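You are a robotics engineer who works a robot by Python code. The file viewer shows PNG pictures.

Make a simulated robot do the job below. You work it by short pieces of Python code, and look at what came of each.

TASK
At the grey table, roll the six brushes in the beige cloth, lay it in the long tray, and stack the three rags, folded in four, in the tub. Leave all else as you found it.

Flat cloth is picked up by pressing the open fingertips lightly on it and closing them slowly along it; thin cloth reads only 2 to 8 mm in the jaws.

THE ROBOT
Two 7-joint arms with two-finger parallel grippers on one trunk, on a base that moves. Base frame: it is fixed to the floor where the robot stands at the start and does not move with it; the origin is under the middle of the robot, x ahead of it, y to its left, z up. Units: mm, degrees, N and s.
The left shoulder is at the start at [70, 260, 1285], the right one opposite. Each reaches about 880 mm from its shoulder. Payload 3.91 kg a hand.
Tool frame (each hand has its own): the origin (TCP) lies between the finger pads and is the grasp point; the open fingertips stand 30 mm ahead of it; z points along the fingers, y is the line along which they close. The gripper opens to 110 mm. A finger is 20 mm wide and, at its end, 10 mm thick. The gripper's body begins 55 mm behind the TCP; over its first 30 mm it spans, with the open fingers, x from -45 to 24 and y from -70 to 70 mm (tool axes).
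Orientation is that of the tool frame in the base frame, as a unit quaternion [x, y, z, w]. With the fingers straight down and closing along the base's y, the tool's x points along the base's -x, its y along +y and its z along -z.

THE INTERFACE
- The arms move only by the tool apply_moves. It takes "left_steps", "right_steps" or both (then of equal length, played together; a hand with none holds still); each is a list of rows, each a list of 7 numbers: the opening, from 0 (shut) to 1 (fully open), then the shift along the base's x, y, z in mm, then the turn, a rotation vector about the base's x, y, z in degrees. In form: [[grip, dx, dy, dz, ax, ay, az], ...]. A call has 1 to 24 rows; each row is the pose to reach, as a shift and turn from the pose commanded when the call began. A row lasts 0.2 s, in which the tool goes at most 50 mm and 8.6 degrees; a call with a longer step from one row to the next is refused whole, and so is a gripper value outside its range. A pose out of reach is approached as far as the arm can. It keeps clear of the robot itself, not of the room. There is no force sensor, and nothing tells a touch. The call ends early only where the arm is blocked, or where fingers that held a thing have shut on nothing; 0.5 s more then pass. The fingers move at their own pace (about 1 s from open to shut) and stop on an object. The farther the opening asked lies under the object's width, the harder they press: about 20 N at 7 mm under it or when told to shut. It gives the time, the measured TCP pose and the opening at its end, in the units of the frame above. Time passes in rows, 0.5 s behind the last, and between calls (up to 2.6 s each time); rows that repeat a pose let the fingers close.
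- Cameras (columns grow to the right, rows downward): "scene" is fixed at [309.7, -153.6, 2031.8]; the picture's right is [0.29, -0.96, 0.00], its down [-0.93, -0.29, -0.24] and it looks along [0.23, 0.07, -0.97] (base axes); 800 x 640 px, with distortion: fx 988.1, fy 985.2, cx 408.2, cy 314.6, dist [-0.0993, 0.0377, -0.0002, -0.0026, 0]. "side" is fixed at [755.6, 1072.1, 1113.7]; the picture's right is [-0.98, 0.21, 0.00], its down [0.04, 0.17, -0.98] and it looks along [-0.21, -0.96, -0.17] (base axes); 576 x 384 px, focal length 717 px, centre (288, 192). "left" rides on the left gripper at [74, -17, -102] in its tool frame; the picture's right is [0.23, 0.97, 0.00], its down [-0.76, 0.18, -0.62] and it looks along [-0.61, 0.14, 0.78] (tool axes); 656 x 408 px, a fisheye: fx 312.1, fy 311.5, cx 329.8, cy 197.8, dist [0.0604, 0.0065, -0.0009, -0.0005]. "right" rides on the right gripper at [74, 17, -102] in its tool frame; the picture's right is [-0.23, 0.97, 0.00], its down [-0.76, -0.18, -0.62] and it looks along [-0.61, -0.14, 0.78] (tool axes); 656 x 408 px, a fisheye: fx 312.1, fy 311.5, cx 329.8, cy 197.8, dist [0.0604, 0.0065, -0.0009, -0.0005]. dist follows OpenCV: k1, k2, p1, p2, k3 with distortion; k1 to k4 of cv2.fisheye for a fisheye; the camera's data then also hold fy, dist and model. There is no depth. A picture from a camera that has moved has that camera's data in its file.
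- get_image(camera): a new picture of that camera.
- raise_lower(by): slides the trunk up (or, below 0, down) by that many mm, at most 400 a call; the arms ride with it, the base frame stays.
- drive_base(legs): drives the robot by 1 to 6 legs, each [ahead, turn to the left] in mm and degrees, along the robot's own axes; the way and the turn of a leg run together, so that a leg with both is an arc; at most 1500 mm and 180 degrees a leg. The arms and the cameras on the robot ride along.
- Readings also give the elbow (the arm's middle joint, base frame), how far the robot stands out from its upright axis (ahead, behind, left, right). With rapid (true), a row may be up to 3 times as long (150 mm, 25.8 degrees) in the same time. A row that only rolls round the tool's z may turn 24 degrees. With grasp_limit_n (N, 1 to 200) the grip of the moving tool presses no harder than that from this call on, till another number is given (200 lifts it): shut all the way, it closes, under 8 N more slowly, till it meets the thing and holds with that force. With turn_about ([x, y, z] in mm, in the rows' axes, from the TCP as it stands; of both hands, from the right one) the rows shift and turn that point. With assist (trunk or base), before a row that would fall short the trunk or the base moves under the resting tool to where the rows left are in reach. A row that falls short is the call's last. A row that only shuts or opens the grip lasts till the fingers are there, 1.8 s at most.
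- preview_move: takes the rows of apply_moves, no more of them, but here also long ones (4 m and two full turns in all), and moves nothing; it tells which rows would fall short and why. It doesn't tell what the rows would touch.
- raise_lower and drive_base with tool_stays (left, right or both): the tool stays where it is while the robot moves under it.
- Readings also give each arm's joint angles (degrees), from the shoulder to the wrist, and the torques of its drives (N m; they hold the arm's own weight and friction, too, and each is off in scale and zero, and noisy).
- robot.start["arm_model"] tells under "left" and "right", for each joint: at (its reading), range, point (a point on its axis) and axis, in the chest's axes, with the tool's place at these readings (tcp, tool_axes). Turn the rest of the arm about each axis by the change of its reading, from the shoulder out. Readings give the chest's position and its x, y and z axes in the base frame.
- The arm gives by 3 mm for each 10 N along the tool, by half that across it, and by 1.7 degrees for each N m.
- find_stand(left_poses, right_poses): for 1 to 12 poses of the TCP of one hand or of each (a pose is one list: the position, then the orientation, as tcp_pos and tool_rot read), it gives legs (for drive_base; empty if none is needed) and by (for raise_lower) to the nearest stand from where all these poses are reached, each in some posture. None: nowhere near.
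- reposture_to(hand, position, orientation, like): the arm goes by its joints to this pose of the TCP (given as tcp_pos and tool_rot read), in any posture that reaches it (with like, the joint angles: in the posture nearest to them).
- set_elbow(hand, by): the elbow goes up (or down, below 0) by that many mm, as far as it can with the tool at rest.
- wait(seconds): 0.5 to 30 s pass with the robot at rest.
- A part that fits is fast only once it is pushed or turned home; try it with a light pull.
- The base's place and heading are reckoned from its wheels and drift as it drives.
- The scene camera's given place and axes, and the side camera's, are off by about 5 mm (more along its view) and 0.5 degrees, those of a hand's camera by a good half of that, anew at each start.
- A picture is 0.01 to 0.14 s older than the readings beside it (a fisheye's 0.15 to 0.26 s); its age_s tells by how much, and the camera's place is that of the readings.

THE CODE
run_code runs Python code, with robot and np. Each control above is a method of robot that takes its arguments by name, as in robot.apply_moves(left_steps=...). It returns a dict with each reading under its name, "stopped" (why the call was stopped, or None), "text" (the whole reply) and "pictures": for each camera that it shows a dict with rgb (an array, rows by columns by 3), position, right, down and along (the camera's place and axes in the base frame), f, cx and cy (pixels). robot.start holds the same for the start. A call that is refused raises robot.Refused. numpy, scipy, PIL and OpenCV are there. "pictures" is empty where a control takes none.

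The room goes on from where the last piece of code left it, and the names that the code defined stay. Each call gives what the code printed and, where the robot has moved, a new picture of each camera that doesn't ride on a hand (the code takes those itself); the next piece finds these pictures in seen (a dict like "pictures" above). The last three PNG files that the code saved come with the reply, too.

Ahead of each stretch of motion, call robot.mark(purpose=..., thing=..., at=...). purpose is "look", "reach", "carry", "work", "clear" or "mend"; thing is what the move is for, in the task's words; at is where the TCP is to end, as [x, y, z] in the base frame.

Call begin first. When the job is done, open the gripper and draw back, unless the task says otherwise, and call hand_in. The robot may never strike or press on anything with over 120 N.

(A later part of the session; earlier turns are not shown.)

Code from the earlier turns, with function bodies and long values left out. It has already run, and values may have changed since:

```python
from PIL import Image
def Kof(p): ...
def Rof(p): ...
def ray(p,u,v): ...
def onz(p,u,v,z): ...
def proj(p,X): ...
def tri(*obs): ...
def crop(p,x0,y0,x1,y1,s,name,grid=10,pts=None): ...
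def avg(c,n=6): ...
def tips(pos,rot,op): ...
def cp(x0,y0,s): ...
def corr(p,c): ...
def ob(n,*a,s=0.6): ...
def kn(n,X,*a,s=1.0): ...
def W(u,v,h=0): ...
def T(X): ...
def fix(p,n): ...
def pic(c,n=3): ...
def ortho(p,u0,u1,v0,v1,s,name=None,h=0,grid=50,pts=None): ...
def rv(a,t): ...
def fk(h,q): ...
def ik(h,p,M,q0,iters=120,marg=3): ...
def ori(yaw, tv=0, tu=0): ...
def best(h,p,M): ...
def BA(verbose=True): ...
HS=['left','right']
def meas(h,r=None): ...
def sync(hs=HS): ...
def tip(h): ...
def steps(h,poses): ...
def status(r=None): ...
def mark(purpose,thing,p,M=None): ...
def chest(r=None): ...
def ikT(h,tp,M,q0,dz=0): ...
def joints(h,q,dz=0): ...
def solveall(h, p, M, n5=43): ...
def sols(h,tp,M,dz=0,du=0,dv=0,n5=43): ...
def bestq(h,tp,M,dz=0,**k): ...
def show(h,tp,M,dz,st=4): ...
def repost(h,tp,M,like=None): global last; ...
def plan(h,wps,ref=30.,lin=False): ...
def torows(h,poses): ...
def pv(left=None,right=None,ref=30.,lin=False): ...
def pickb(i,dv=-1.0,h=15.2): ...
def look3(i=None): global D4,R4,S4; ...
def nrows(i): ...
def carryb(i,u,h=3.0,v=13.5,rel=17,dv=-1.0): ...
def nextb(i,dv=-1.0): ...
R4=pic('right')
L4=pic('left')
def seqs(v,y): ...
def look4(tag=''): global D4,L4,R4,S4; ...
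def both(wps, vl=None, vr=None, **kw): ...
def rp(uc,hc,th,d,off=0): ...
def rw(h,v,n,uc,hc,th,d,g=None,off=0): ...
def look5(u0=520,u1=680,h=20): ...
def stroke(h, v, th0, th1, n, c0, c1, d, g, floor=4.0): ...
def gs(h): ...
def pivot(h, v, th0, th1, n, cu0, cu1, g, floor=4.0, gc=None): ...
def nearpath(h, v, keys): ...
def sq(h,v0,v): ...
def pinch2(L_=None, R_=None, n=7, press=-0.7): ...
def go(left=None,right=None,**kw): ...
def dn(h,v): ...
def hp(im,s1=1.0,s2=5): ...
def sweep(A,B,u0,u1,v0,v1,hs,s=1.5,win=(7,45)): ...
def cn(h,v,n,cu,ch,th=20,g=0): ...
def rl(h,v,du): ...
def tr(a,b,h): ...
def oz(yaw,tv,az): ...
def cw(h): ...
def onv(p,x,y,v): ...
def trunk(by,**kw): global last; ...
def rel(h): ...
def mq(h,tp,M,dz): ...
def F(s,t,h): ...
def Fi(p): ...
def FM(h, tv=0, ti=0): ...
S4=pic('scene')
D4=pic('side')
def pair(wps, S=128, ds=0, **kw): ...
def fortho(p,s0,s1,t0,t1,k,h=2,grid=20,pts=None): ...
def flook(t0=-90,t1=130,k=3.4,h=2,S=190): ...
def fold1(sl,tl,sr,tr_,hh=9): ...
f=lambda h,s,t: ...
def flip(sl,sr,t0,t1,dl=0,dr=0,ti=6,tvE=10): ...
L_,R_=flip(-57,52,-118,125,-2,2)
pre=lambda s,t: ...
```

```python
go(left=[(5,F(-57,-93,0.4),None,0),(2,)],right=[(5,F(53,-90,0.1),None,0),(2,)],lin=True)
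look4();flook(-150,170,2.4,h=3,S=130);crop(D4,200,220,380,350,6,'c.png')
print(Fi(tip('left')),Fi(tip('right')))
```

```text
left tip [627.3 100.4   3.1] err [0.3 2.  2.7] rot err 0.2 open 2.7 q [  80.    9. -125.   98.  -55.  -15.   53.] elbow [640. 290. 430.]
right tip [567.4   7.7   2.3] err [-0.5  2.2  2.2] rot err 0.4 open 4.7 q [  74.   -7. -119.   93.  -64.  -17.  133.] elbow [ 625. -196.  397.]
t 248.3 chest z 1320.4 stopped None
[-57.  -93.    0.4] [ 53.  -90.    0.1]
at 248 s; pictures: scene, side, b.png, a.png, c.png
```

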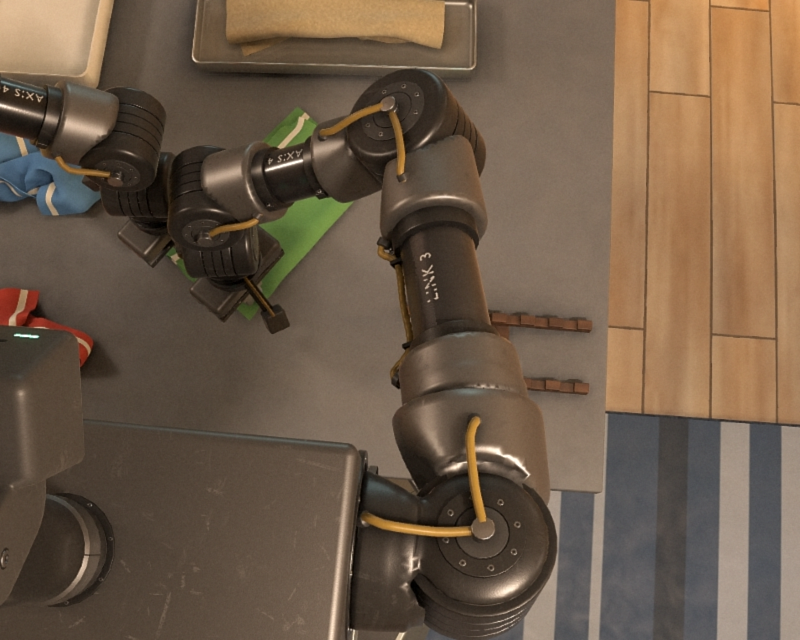

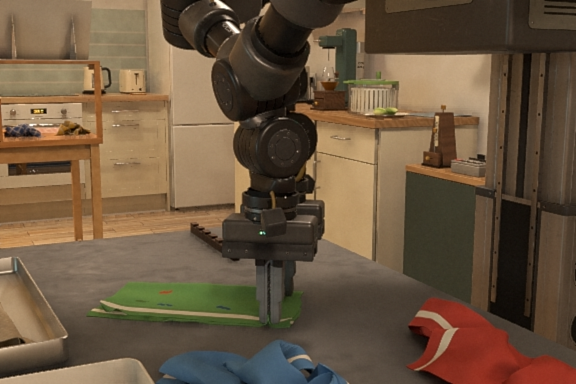

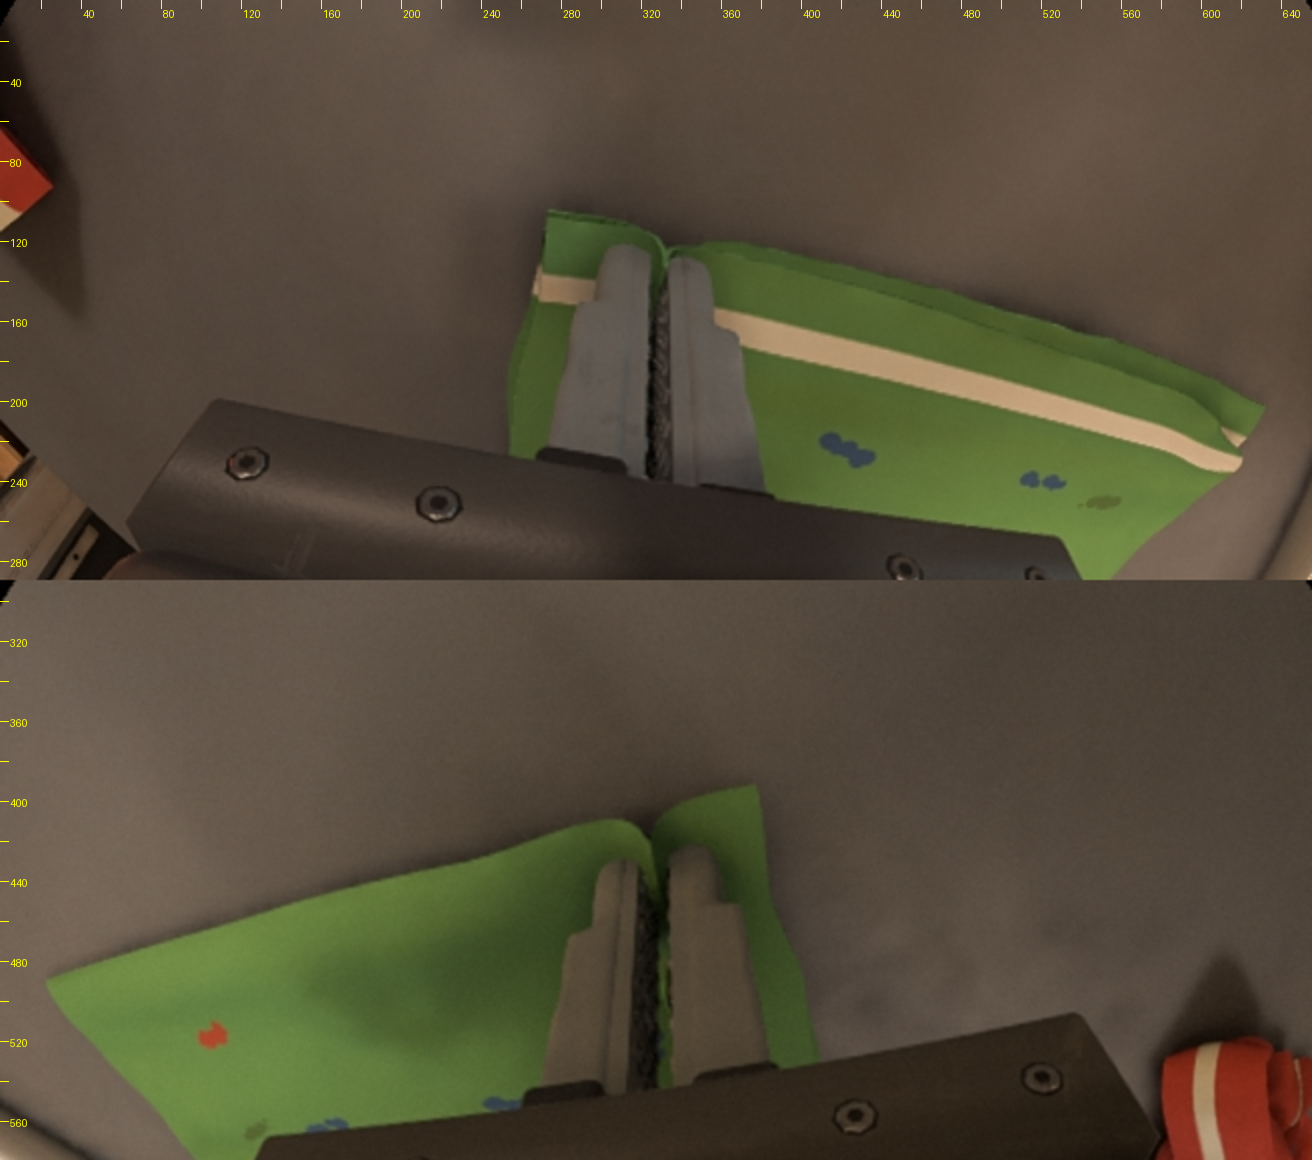

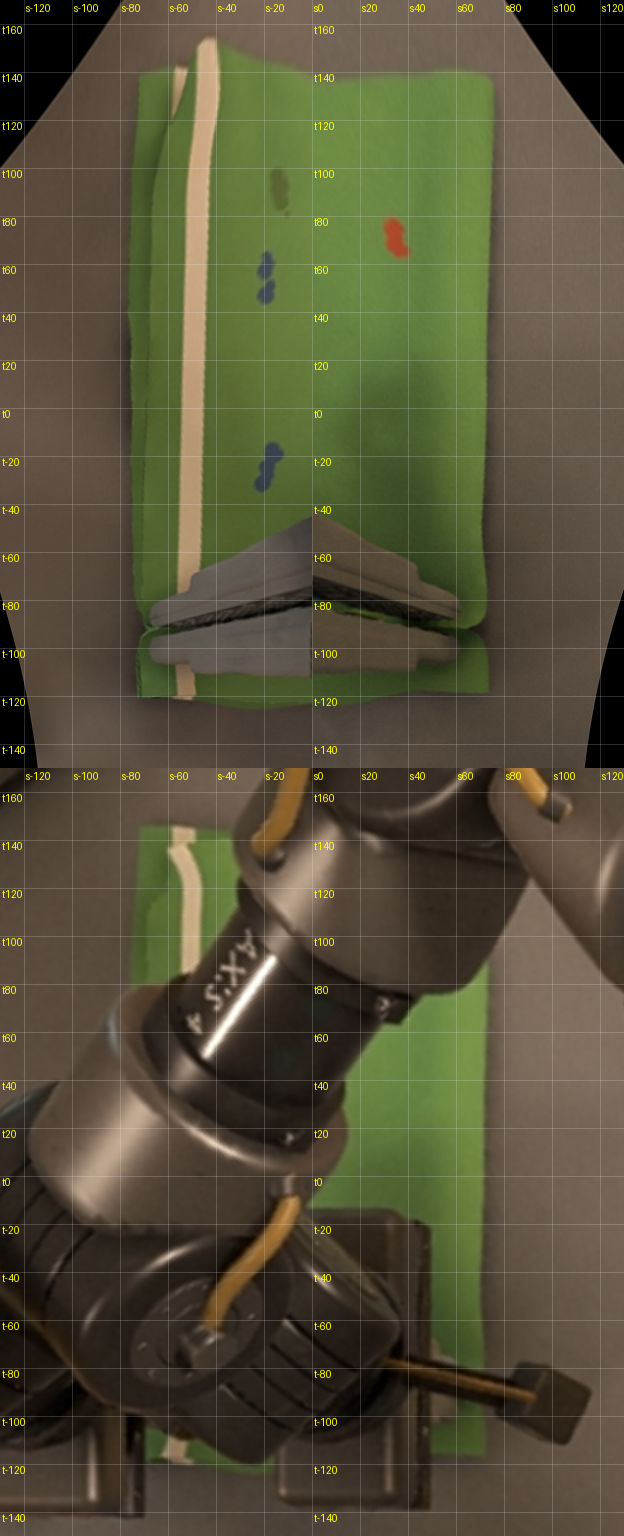

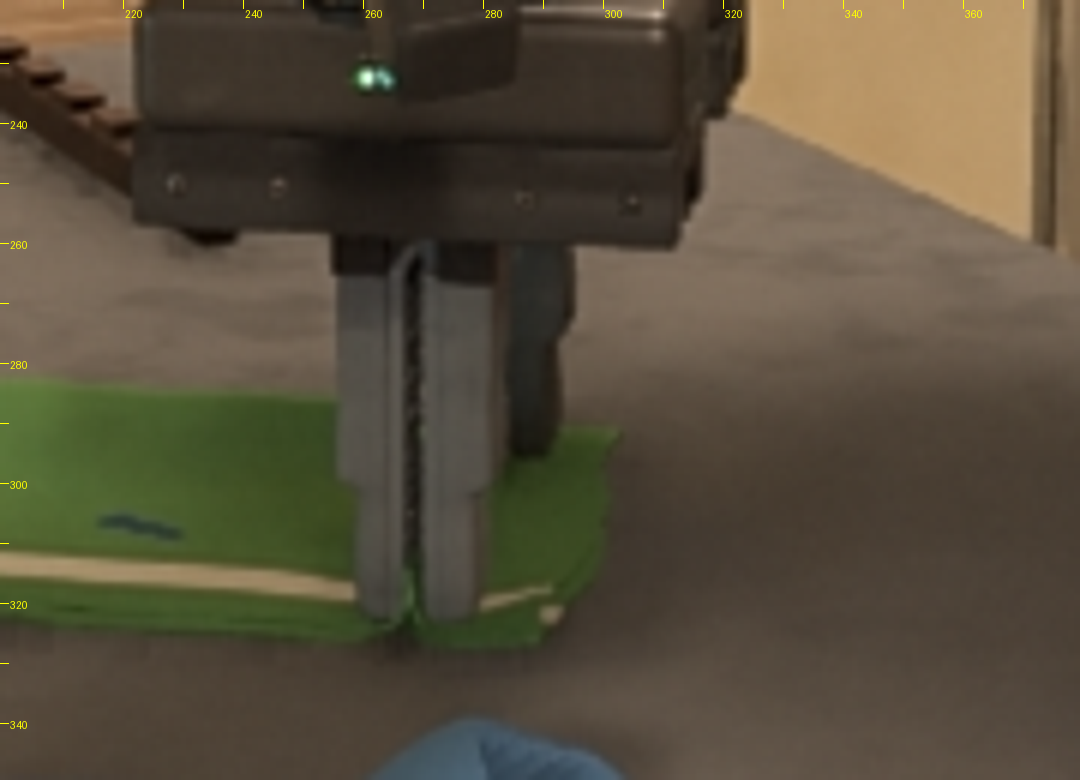

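```python
mark('work','the green rag',F(-57,90,10),FM('left'))
f=lambda h,s:[(2,F(s,-88,26),FM(h,0,2),0),(3,F(s,-58,68),FM(h,0,5),0),(3,F(s,0,86),FM(h,0,5),0)]
L_,R_=f('left',-57),f('right',53)
if pv(left=L_,right=R_):
    go(left=L_,right=R_)
    look4();crop(D4,60,180,340,350,4,'c.png');flook(-60,170,3,h=3,S=130)
```

```text
left 8 rows; max step 23.1 mm 1.0 deg
right 8 rows; max step 23.1 mm 1.0 deg
every row is in reach
left tip [705.   47.2  87.7] err [1.  0.7 1.7] rot err 0.3 open 2.3 q [  89.    6. -119.   86.  -57.    4.   47.] elbow [650. 264. 491.]
right tip [643.8 -44.2  85.5] err [ 1.2  0.6 -0.5] rot err 0.2 open 4.3 q [  85.    6. -113.  102.  -64.  -13.  128.] elbow [ 648. -278.  468.]
t 250.3 chest z 1320.3 stopped None
at 251 s; pictures: scene, side, b.png, c.png, a.png
```

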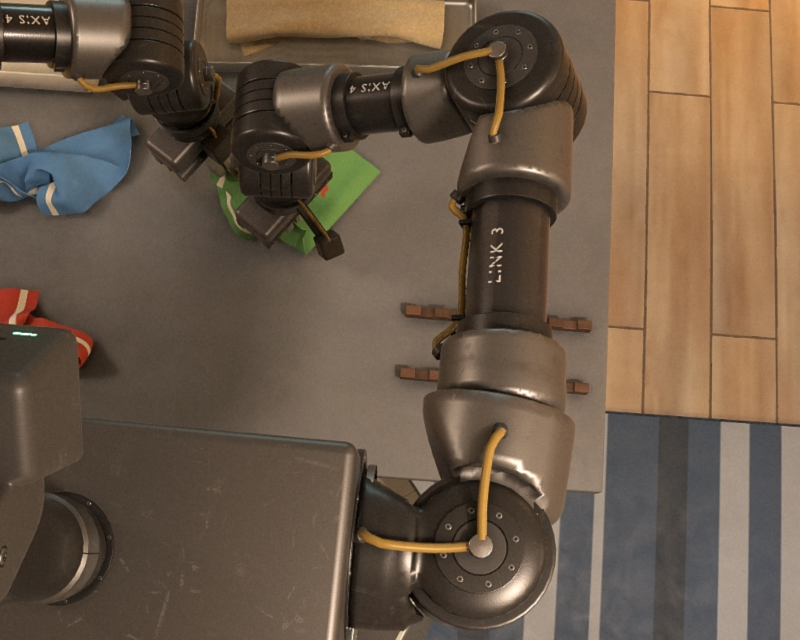

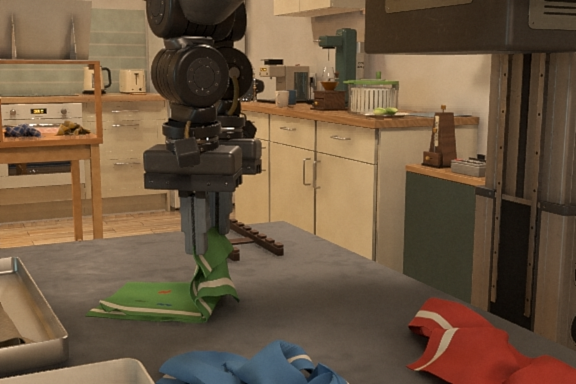

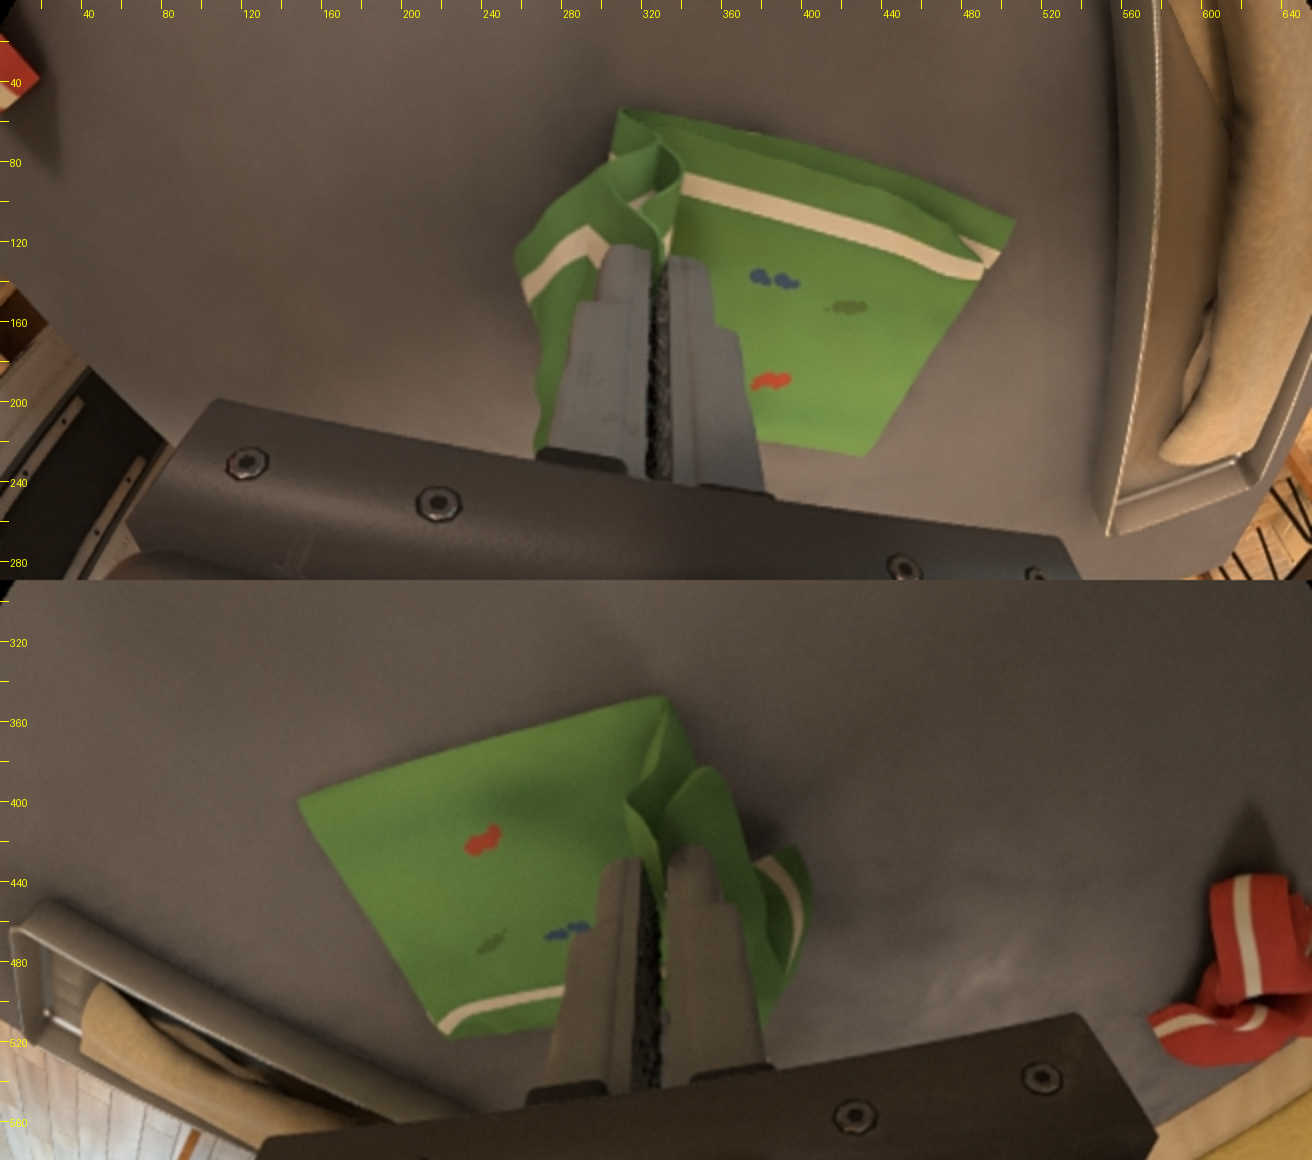

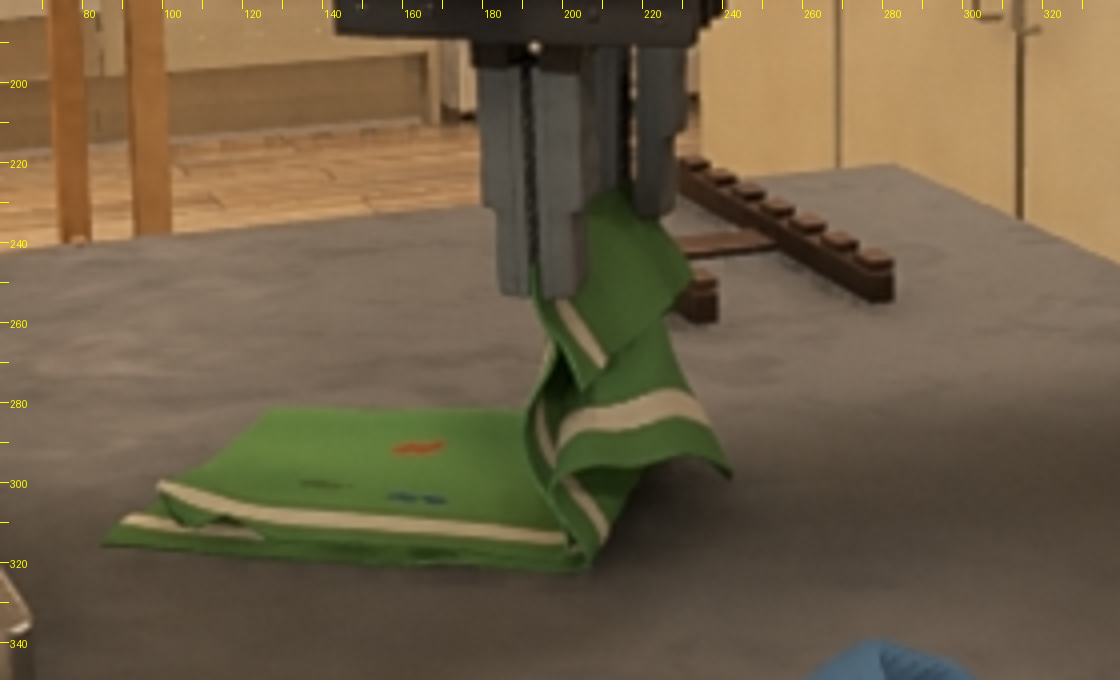

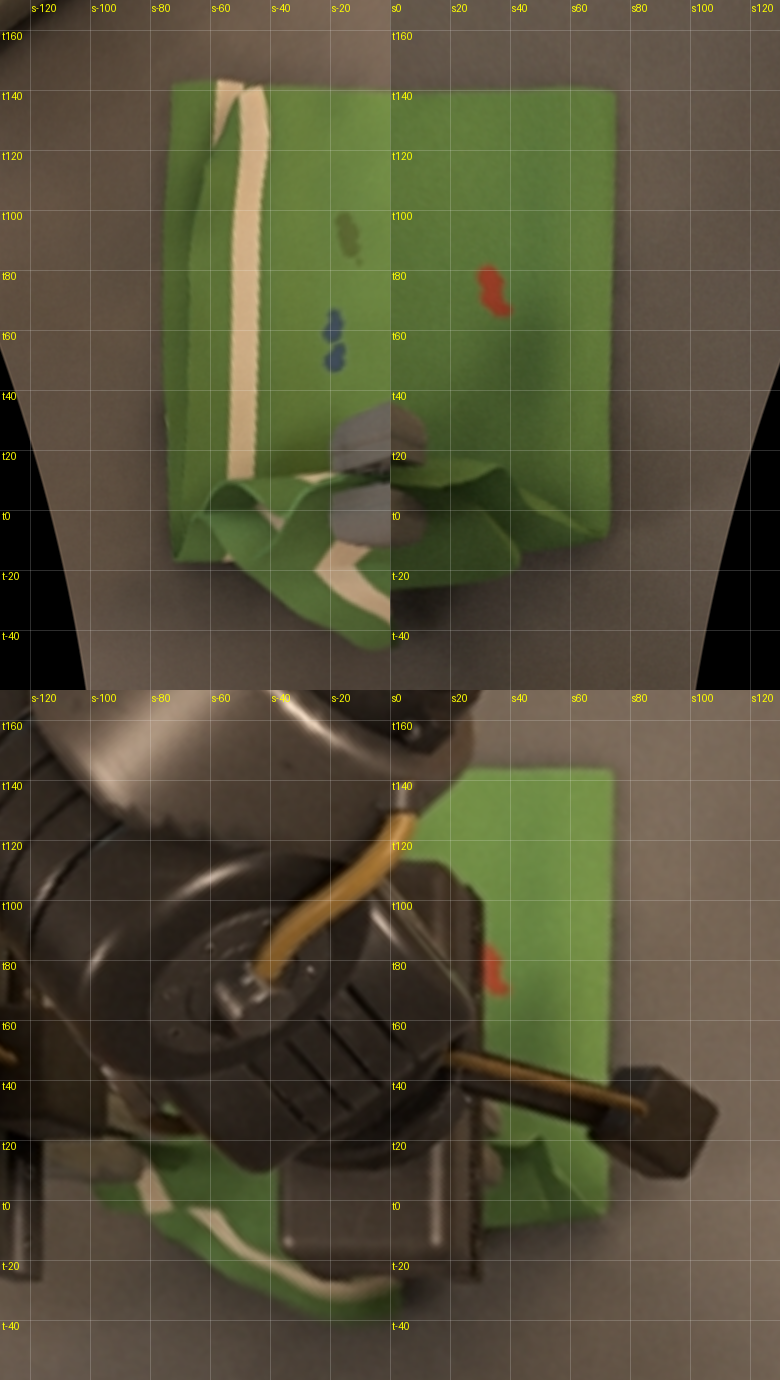

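```python
f=lambda h,s:[(2,F(s,55,66),FM(h,0,4),0),(2,F(s,92,14),FM(h,0,2),0)]
L_,R_=f('left',-57),f('right',54)
if pv(left=L_,right=R_):
    go(left=L_,right=R_)
    look4();crop(D4,60,220,260,350,6,'c.png');flook(-40,170,3.2,h=8,S=130)
```

```text
left 4 rows; max step 35.0 mm 1.0 deg
right 4 rows; max step 35.0 mm 1.0 deg
every row is in reach
left tip [780.6  -4.4  15.5] err [0.2 0.6 1.5] rot err 0.2 open 2.7 q [  77.  -14. -126.   40.  -57.   18.   29.] elbow [620. 140. 415.]
right tip [719.2 -97.3  13.6] err [ 0.9 -0.2 -0.4] rot err 0.4 open 4.7 q [  80.    8. -120.   79.  -55.   -5.  107.] elbow [ 641. -290.  432.]
t 252.2 chest z 1320.0 stopped None
at 252 s; pictures: scene, side, b.png, c.png, a.png
```

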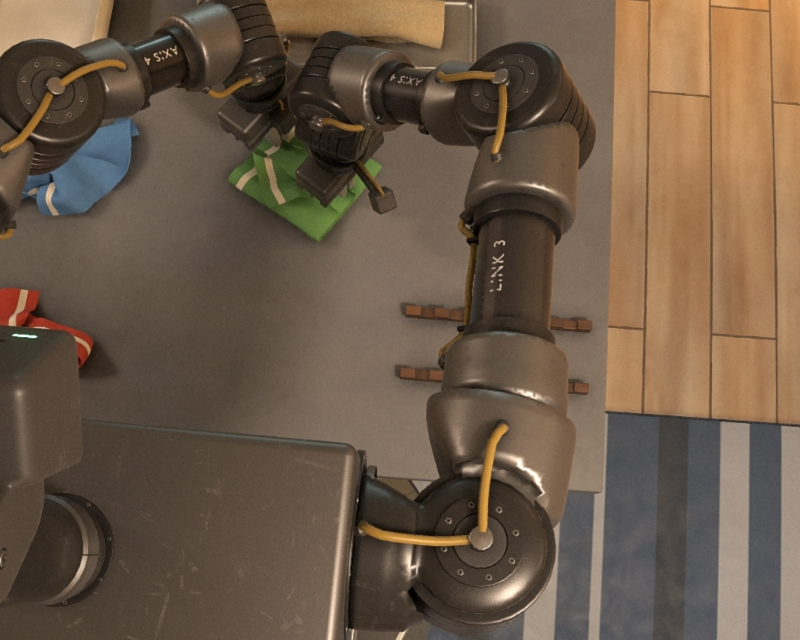

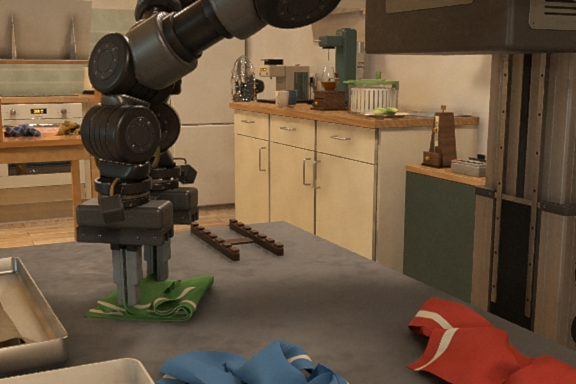

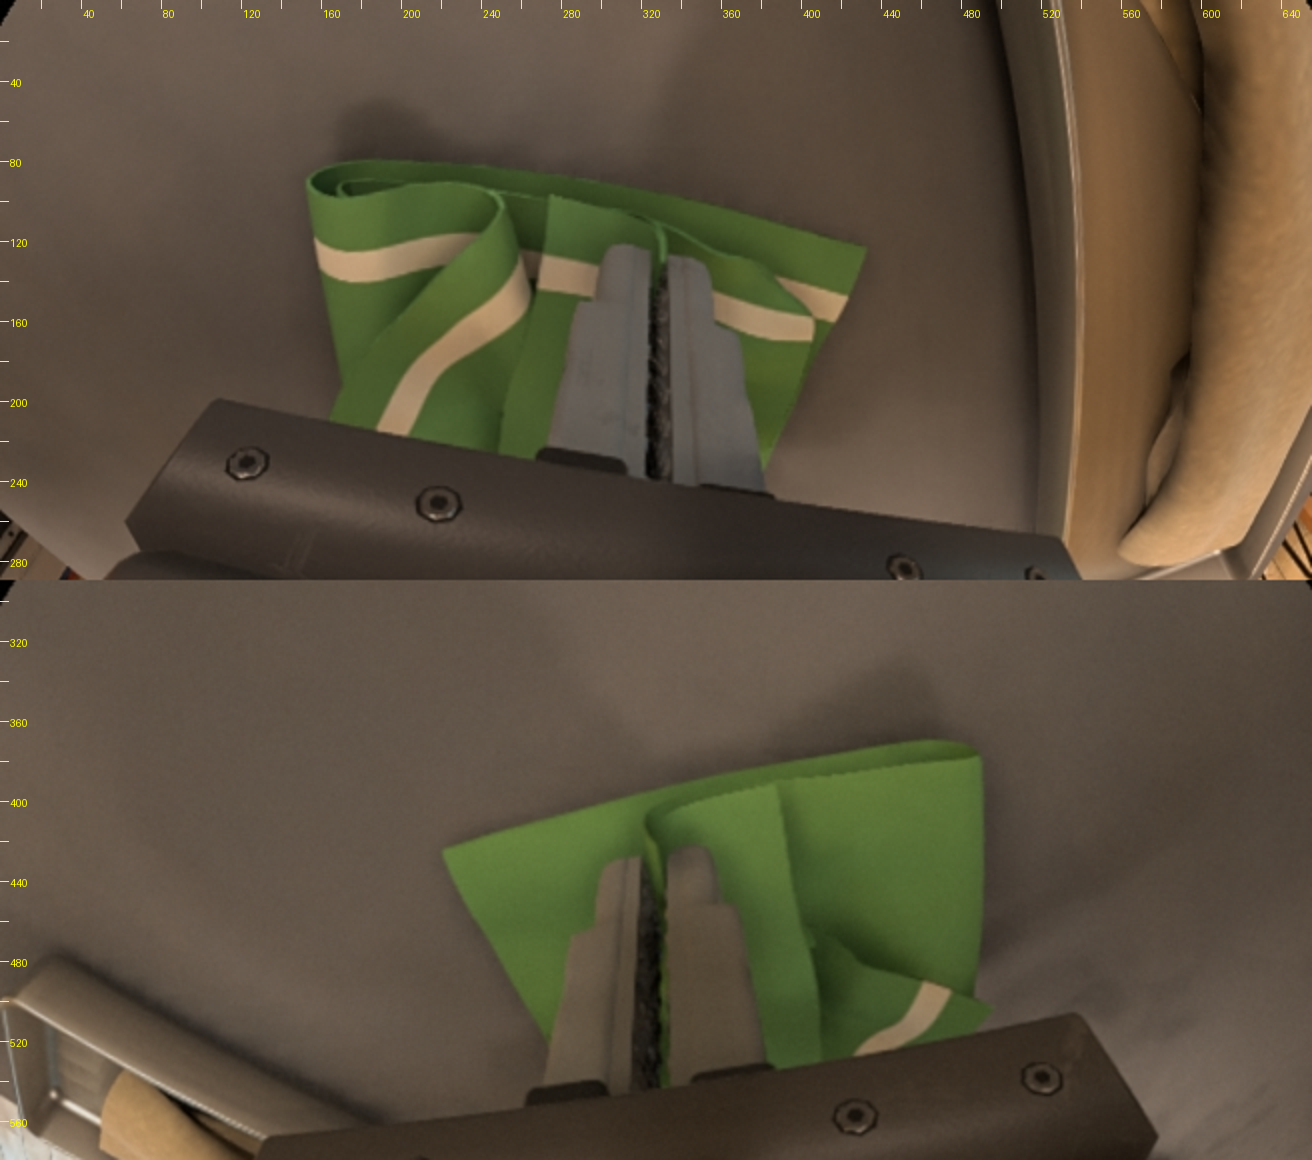

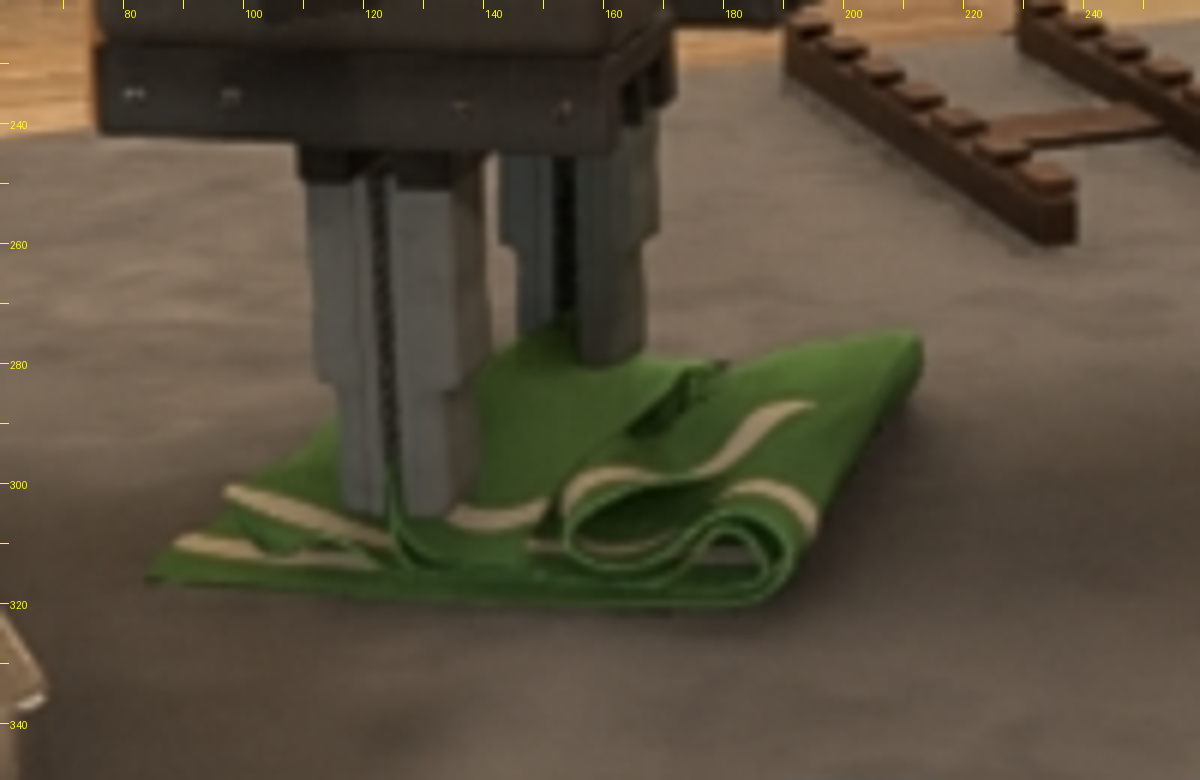

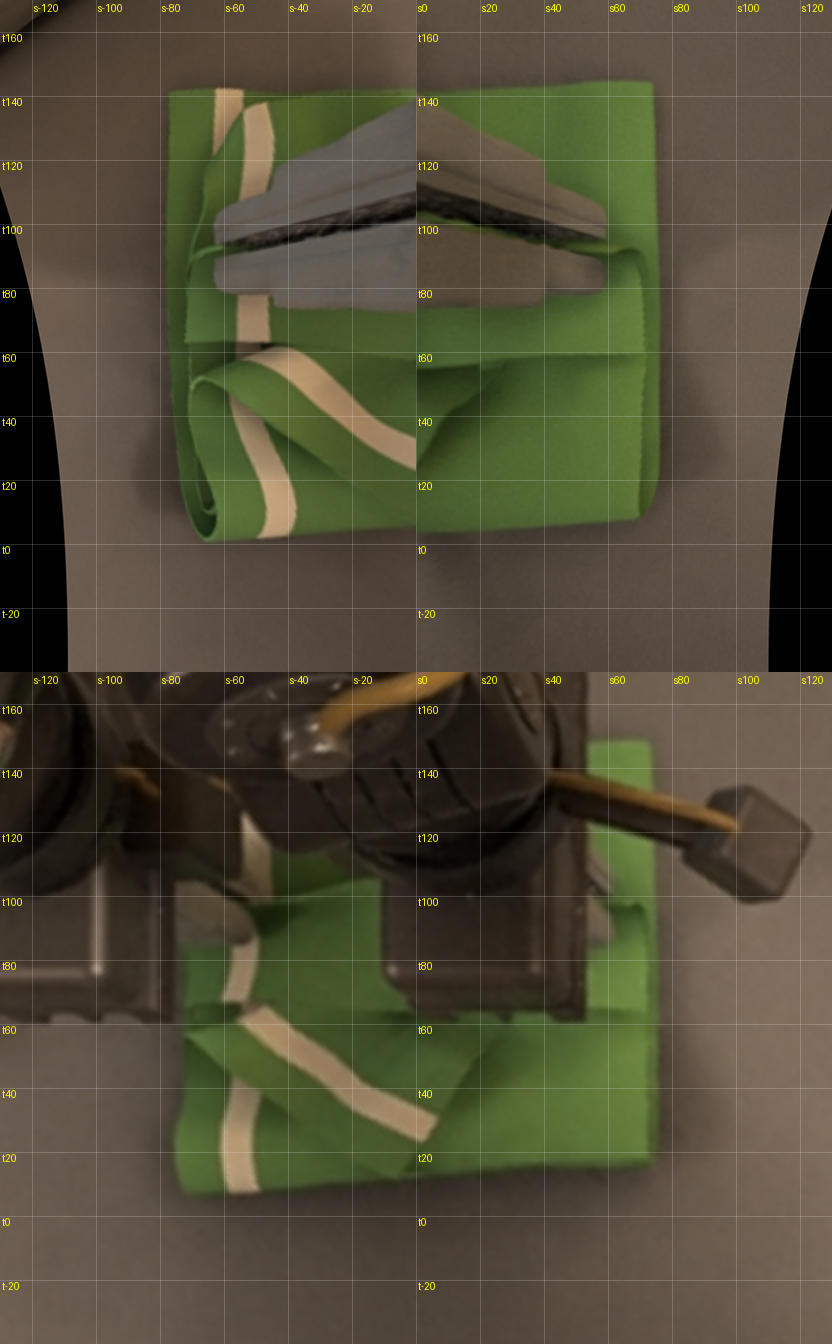

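```python
mark('clear','the green rag',F(-57,105,50),FM('left'))
for h in HS: gs(h)
f=lambda h,s:[(2,F(s,100,14),FM(h,0,2),20),(2,F(s,116,17),FM(h,4,2),26),(3,F(s,112,56),FM(h,6,3),26)]
L_,R_=f('left',-57),f('right',54)
if pv(left=L_,right=R_):
    go(left=L_,right=R_)
    look4();crop(D4,60,220,260,350,6,'c.png');flook(-40,170,3.2,h=8,S=130)
```

```text
left 7 rows; max step 18.6 mm 2.0 deg
right 7 rows; max step 18.6 mm 2.0 deg
every row is in reach
left tip [797.5 -14.8  57.4] err [0.6 1.4 1.4] rot err 0.2 open 26.1 q [  82.   -8. -120.   53.  -55.   10.   32.] elbow [637. 176. 447.]
right tip [ 735.4 -106.3   55.4] err [ 0.6  1.9 -0.6] rot err 0.3 open 26.1 q [  84.    9. -118.   86.  -60.  -10.  111.] elbow [ 646. -297.  462.]
t 255.2 chest z 1319.9 stopped None
at 255 s; pictures: scene, side, b.png, c.png, a.png
```

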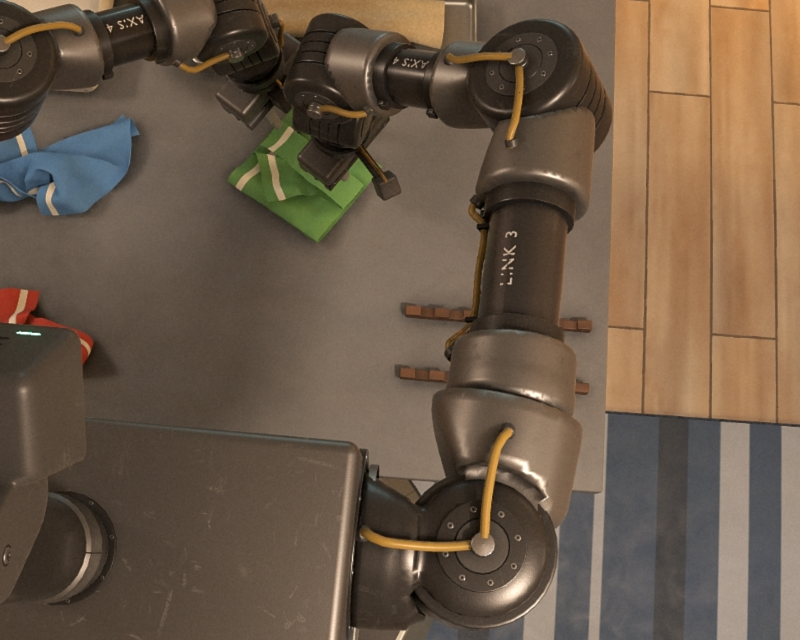

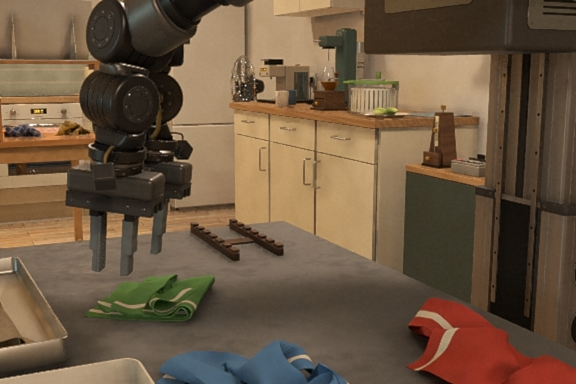

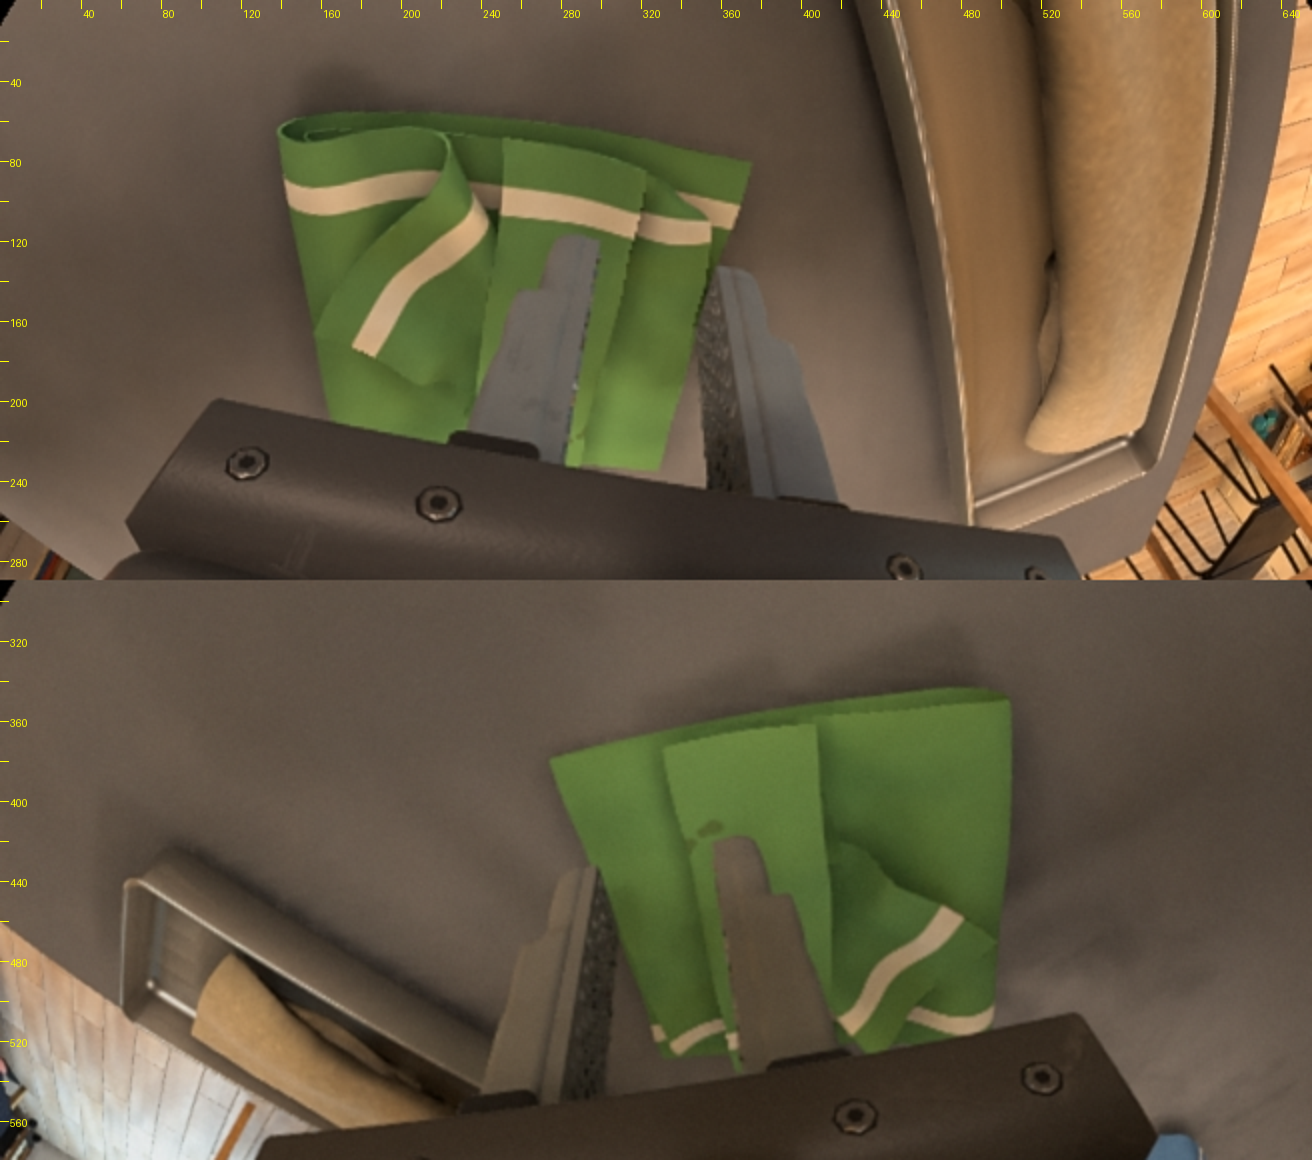

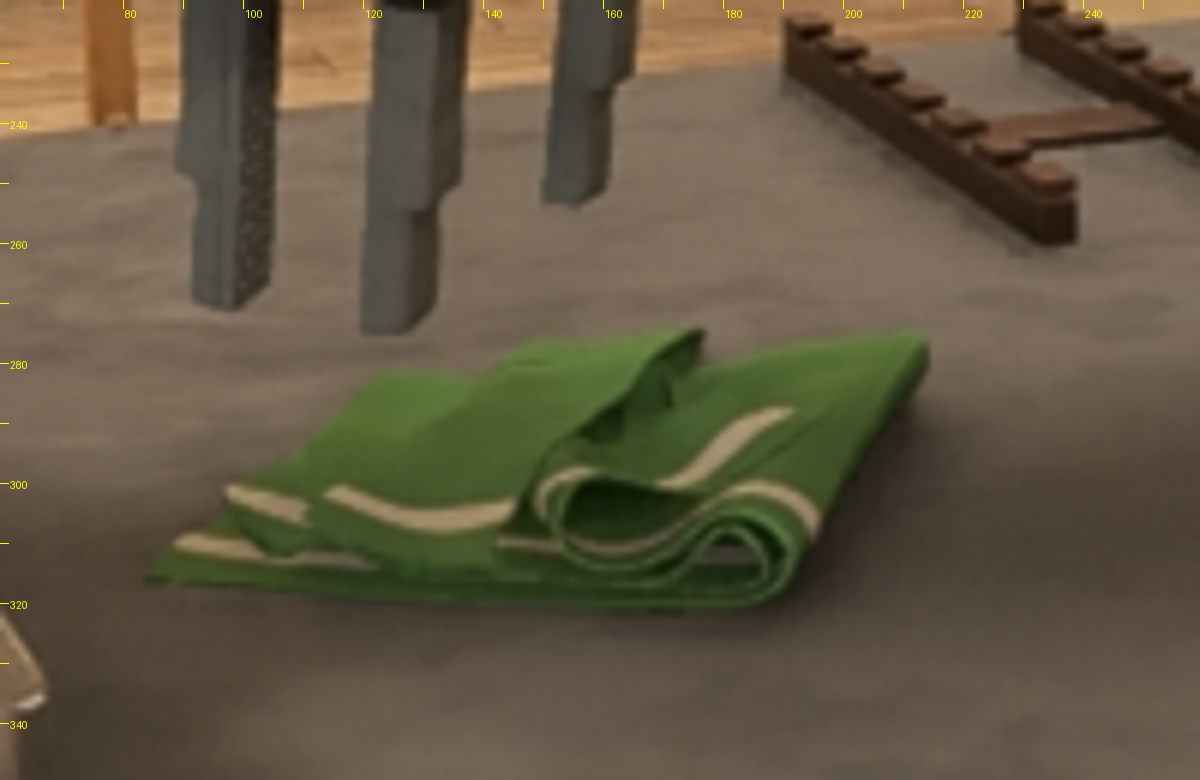

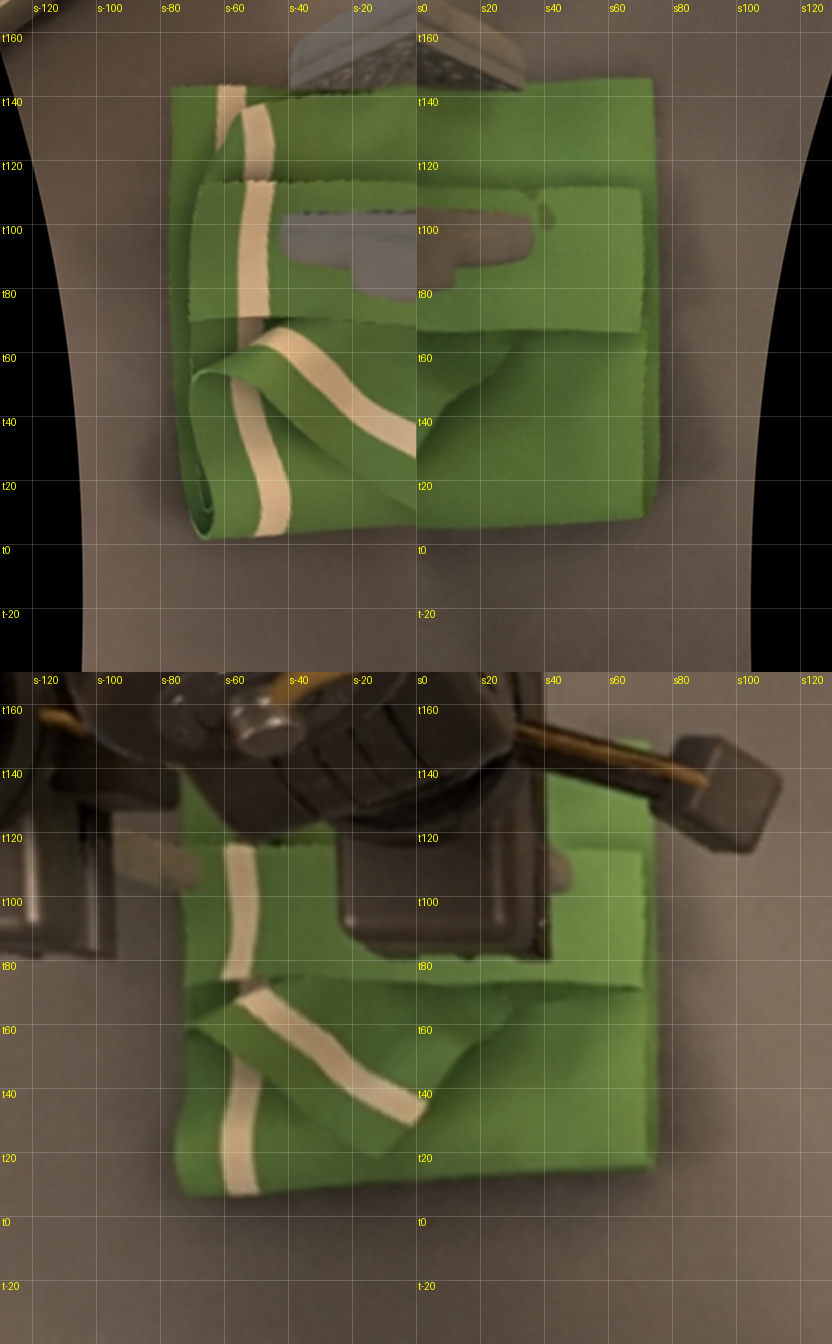

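```python
crop(R4,300,40,520,240,5,'a.png');crop(L4,130,40,350,240,5,'b.png')
def sp(s,t,h=8): return proj(S4,[W(*F(s,t,h))])[0]
d=cp(60,220,6)
for nm,obs in (('hem R corner',[(R4,407.5,72.5),(S4,*sp(69.5,71)),(D4,*d(703,328))]),('hem L corner',[(L4,251.5,69.5),(D4,*d(500,545)),(S4,*sp(-72,73))]),
               ('ear corner',[(L4,157,167),(R4,497,181),(S4,*sp(-12,17))]),('ear stripe end',[(L4,182,176),(R4,477,165),(S4,*sp(0,32))]),('crease R',[(R4,332,84),(S4,*sp(70,114))]),('crease L',[(L4,322,85),(S4,*sp(-71,116))])):
    X,e=tri(*obs);print(nm,Fi(T(X)).round(1),e.round(1))
crop(D4,130,260,220,330,12,'c.png',pts=proj(D4,[W(*F(s,t,h)) for s in(-72,) for t in(20,40,60) for h in(0,10,20)]))
```

```text
hem R corner [71.9 68.6 16.5] [1.9 0.4 1.6]
hem L corner [-70.7  70.5  10.7] [0.6 1.3 1.8]
ear corner [-5.3 13.8 25.9] [0.8 0.5 0.5]
ear stripe end [ 5.1 28.4 20.5] [1.  2.  1.2]
crease R [ 76.7 107.5  29.1] [1. 1.]
crease L [-69.  112.7  13.3] [1.8 1.8]
at 255 s; pictures: a.png, b.png, c.png
```

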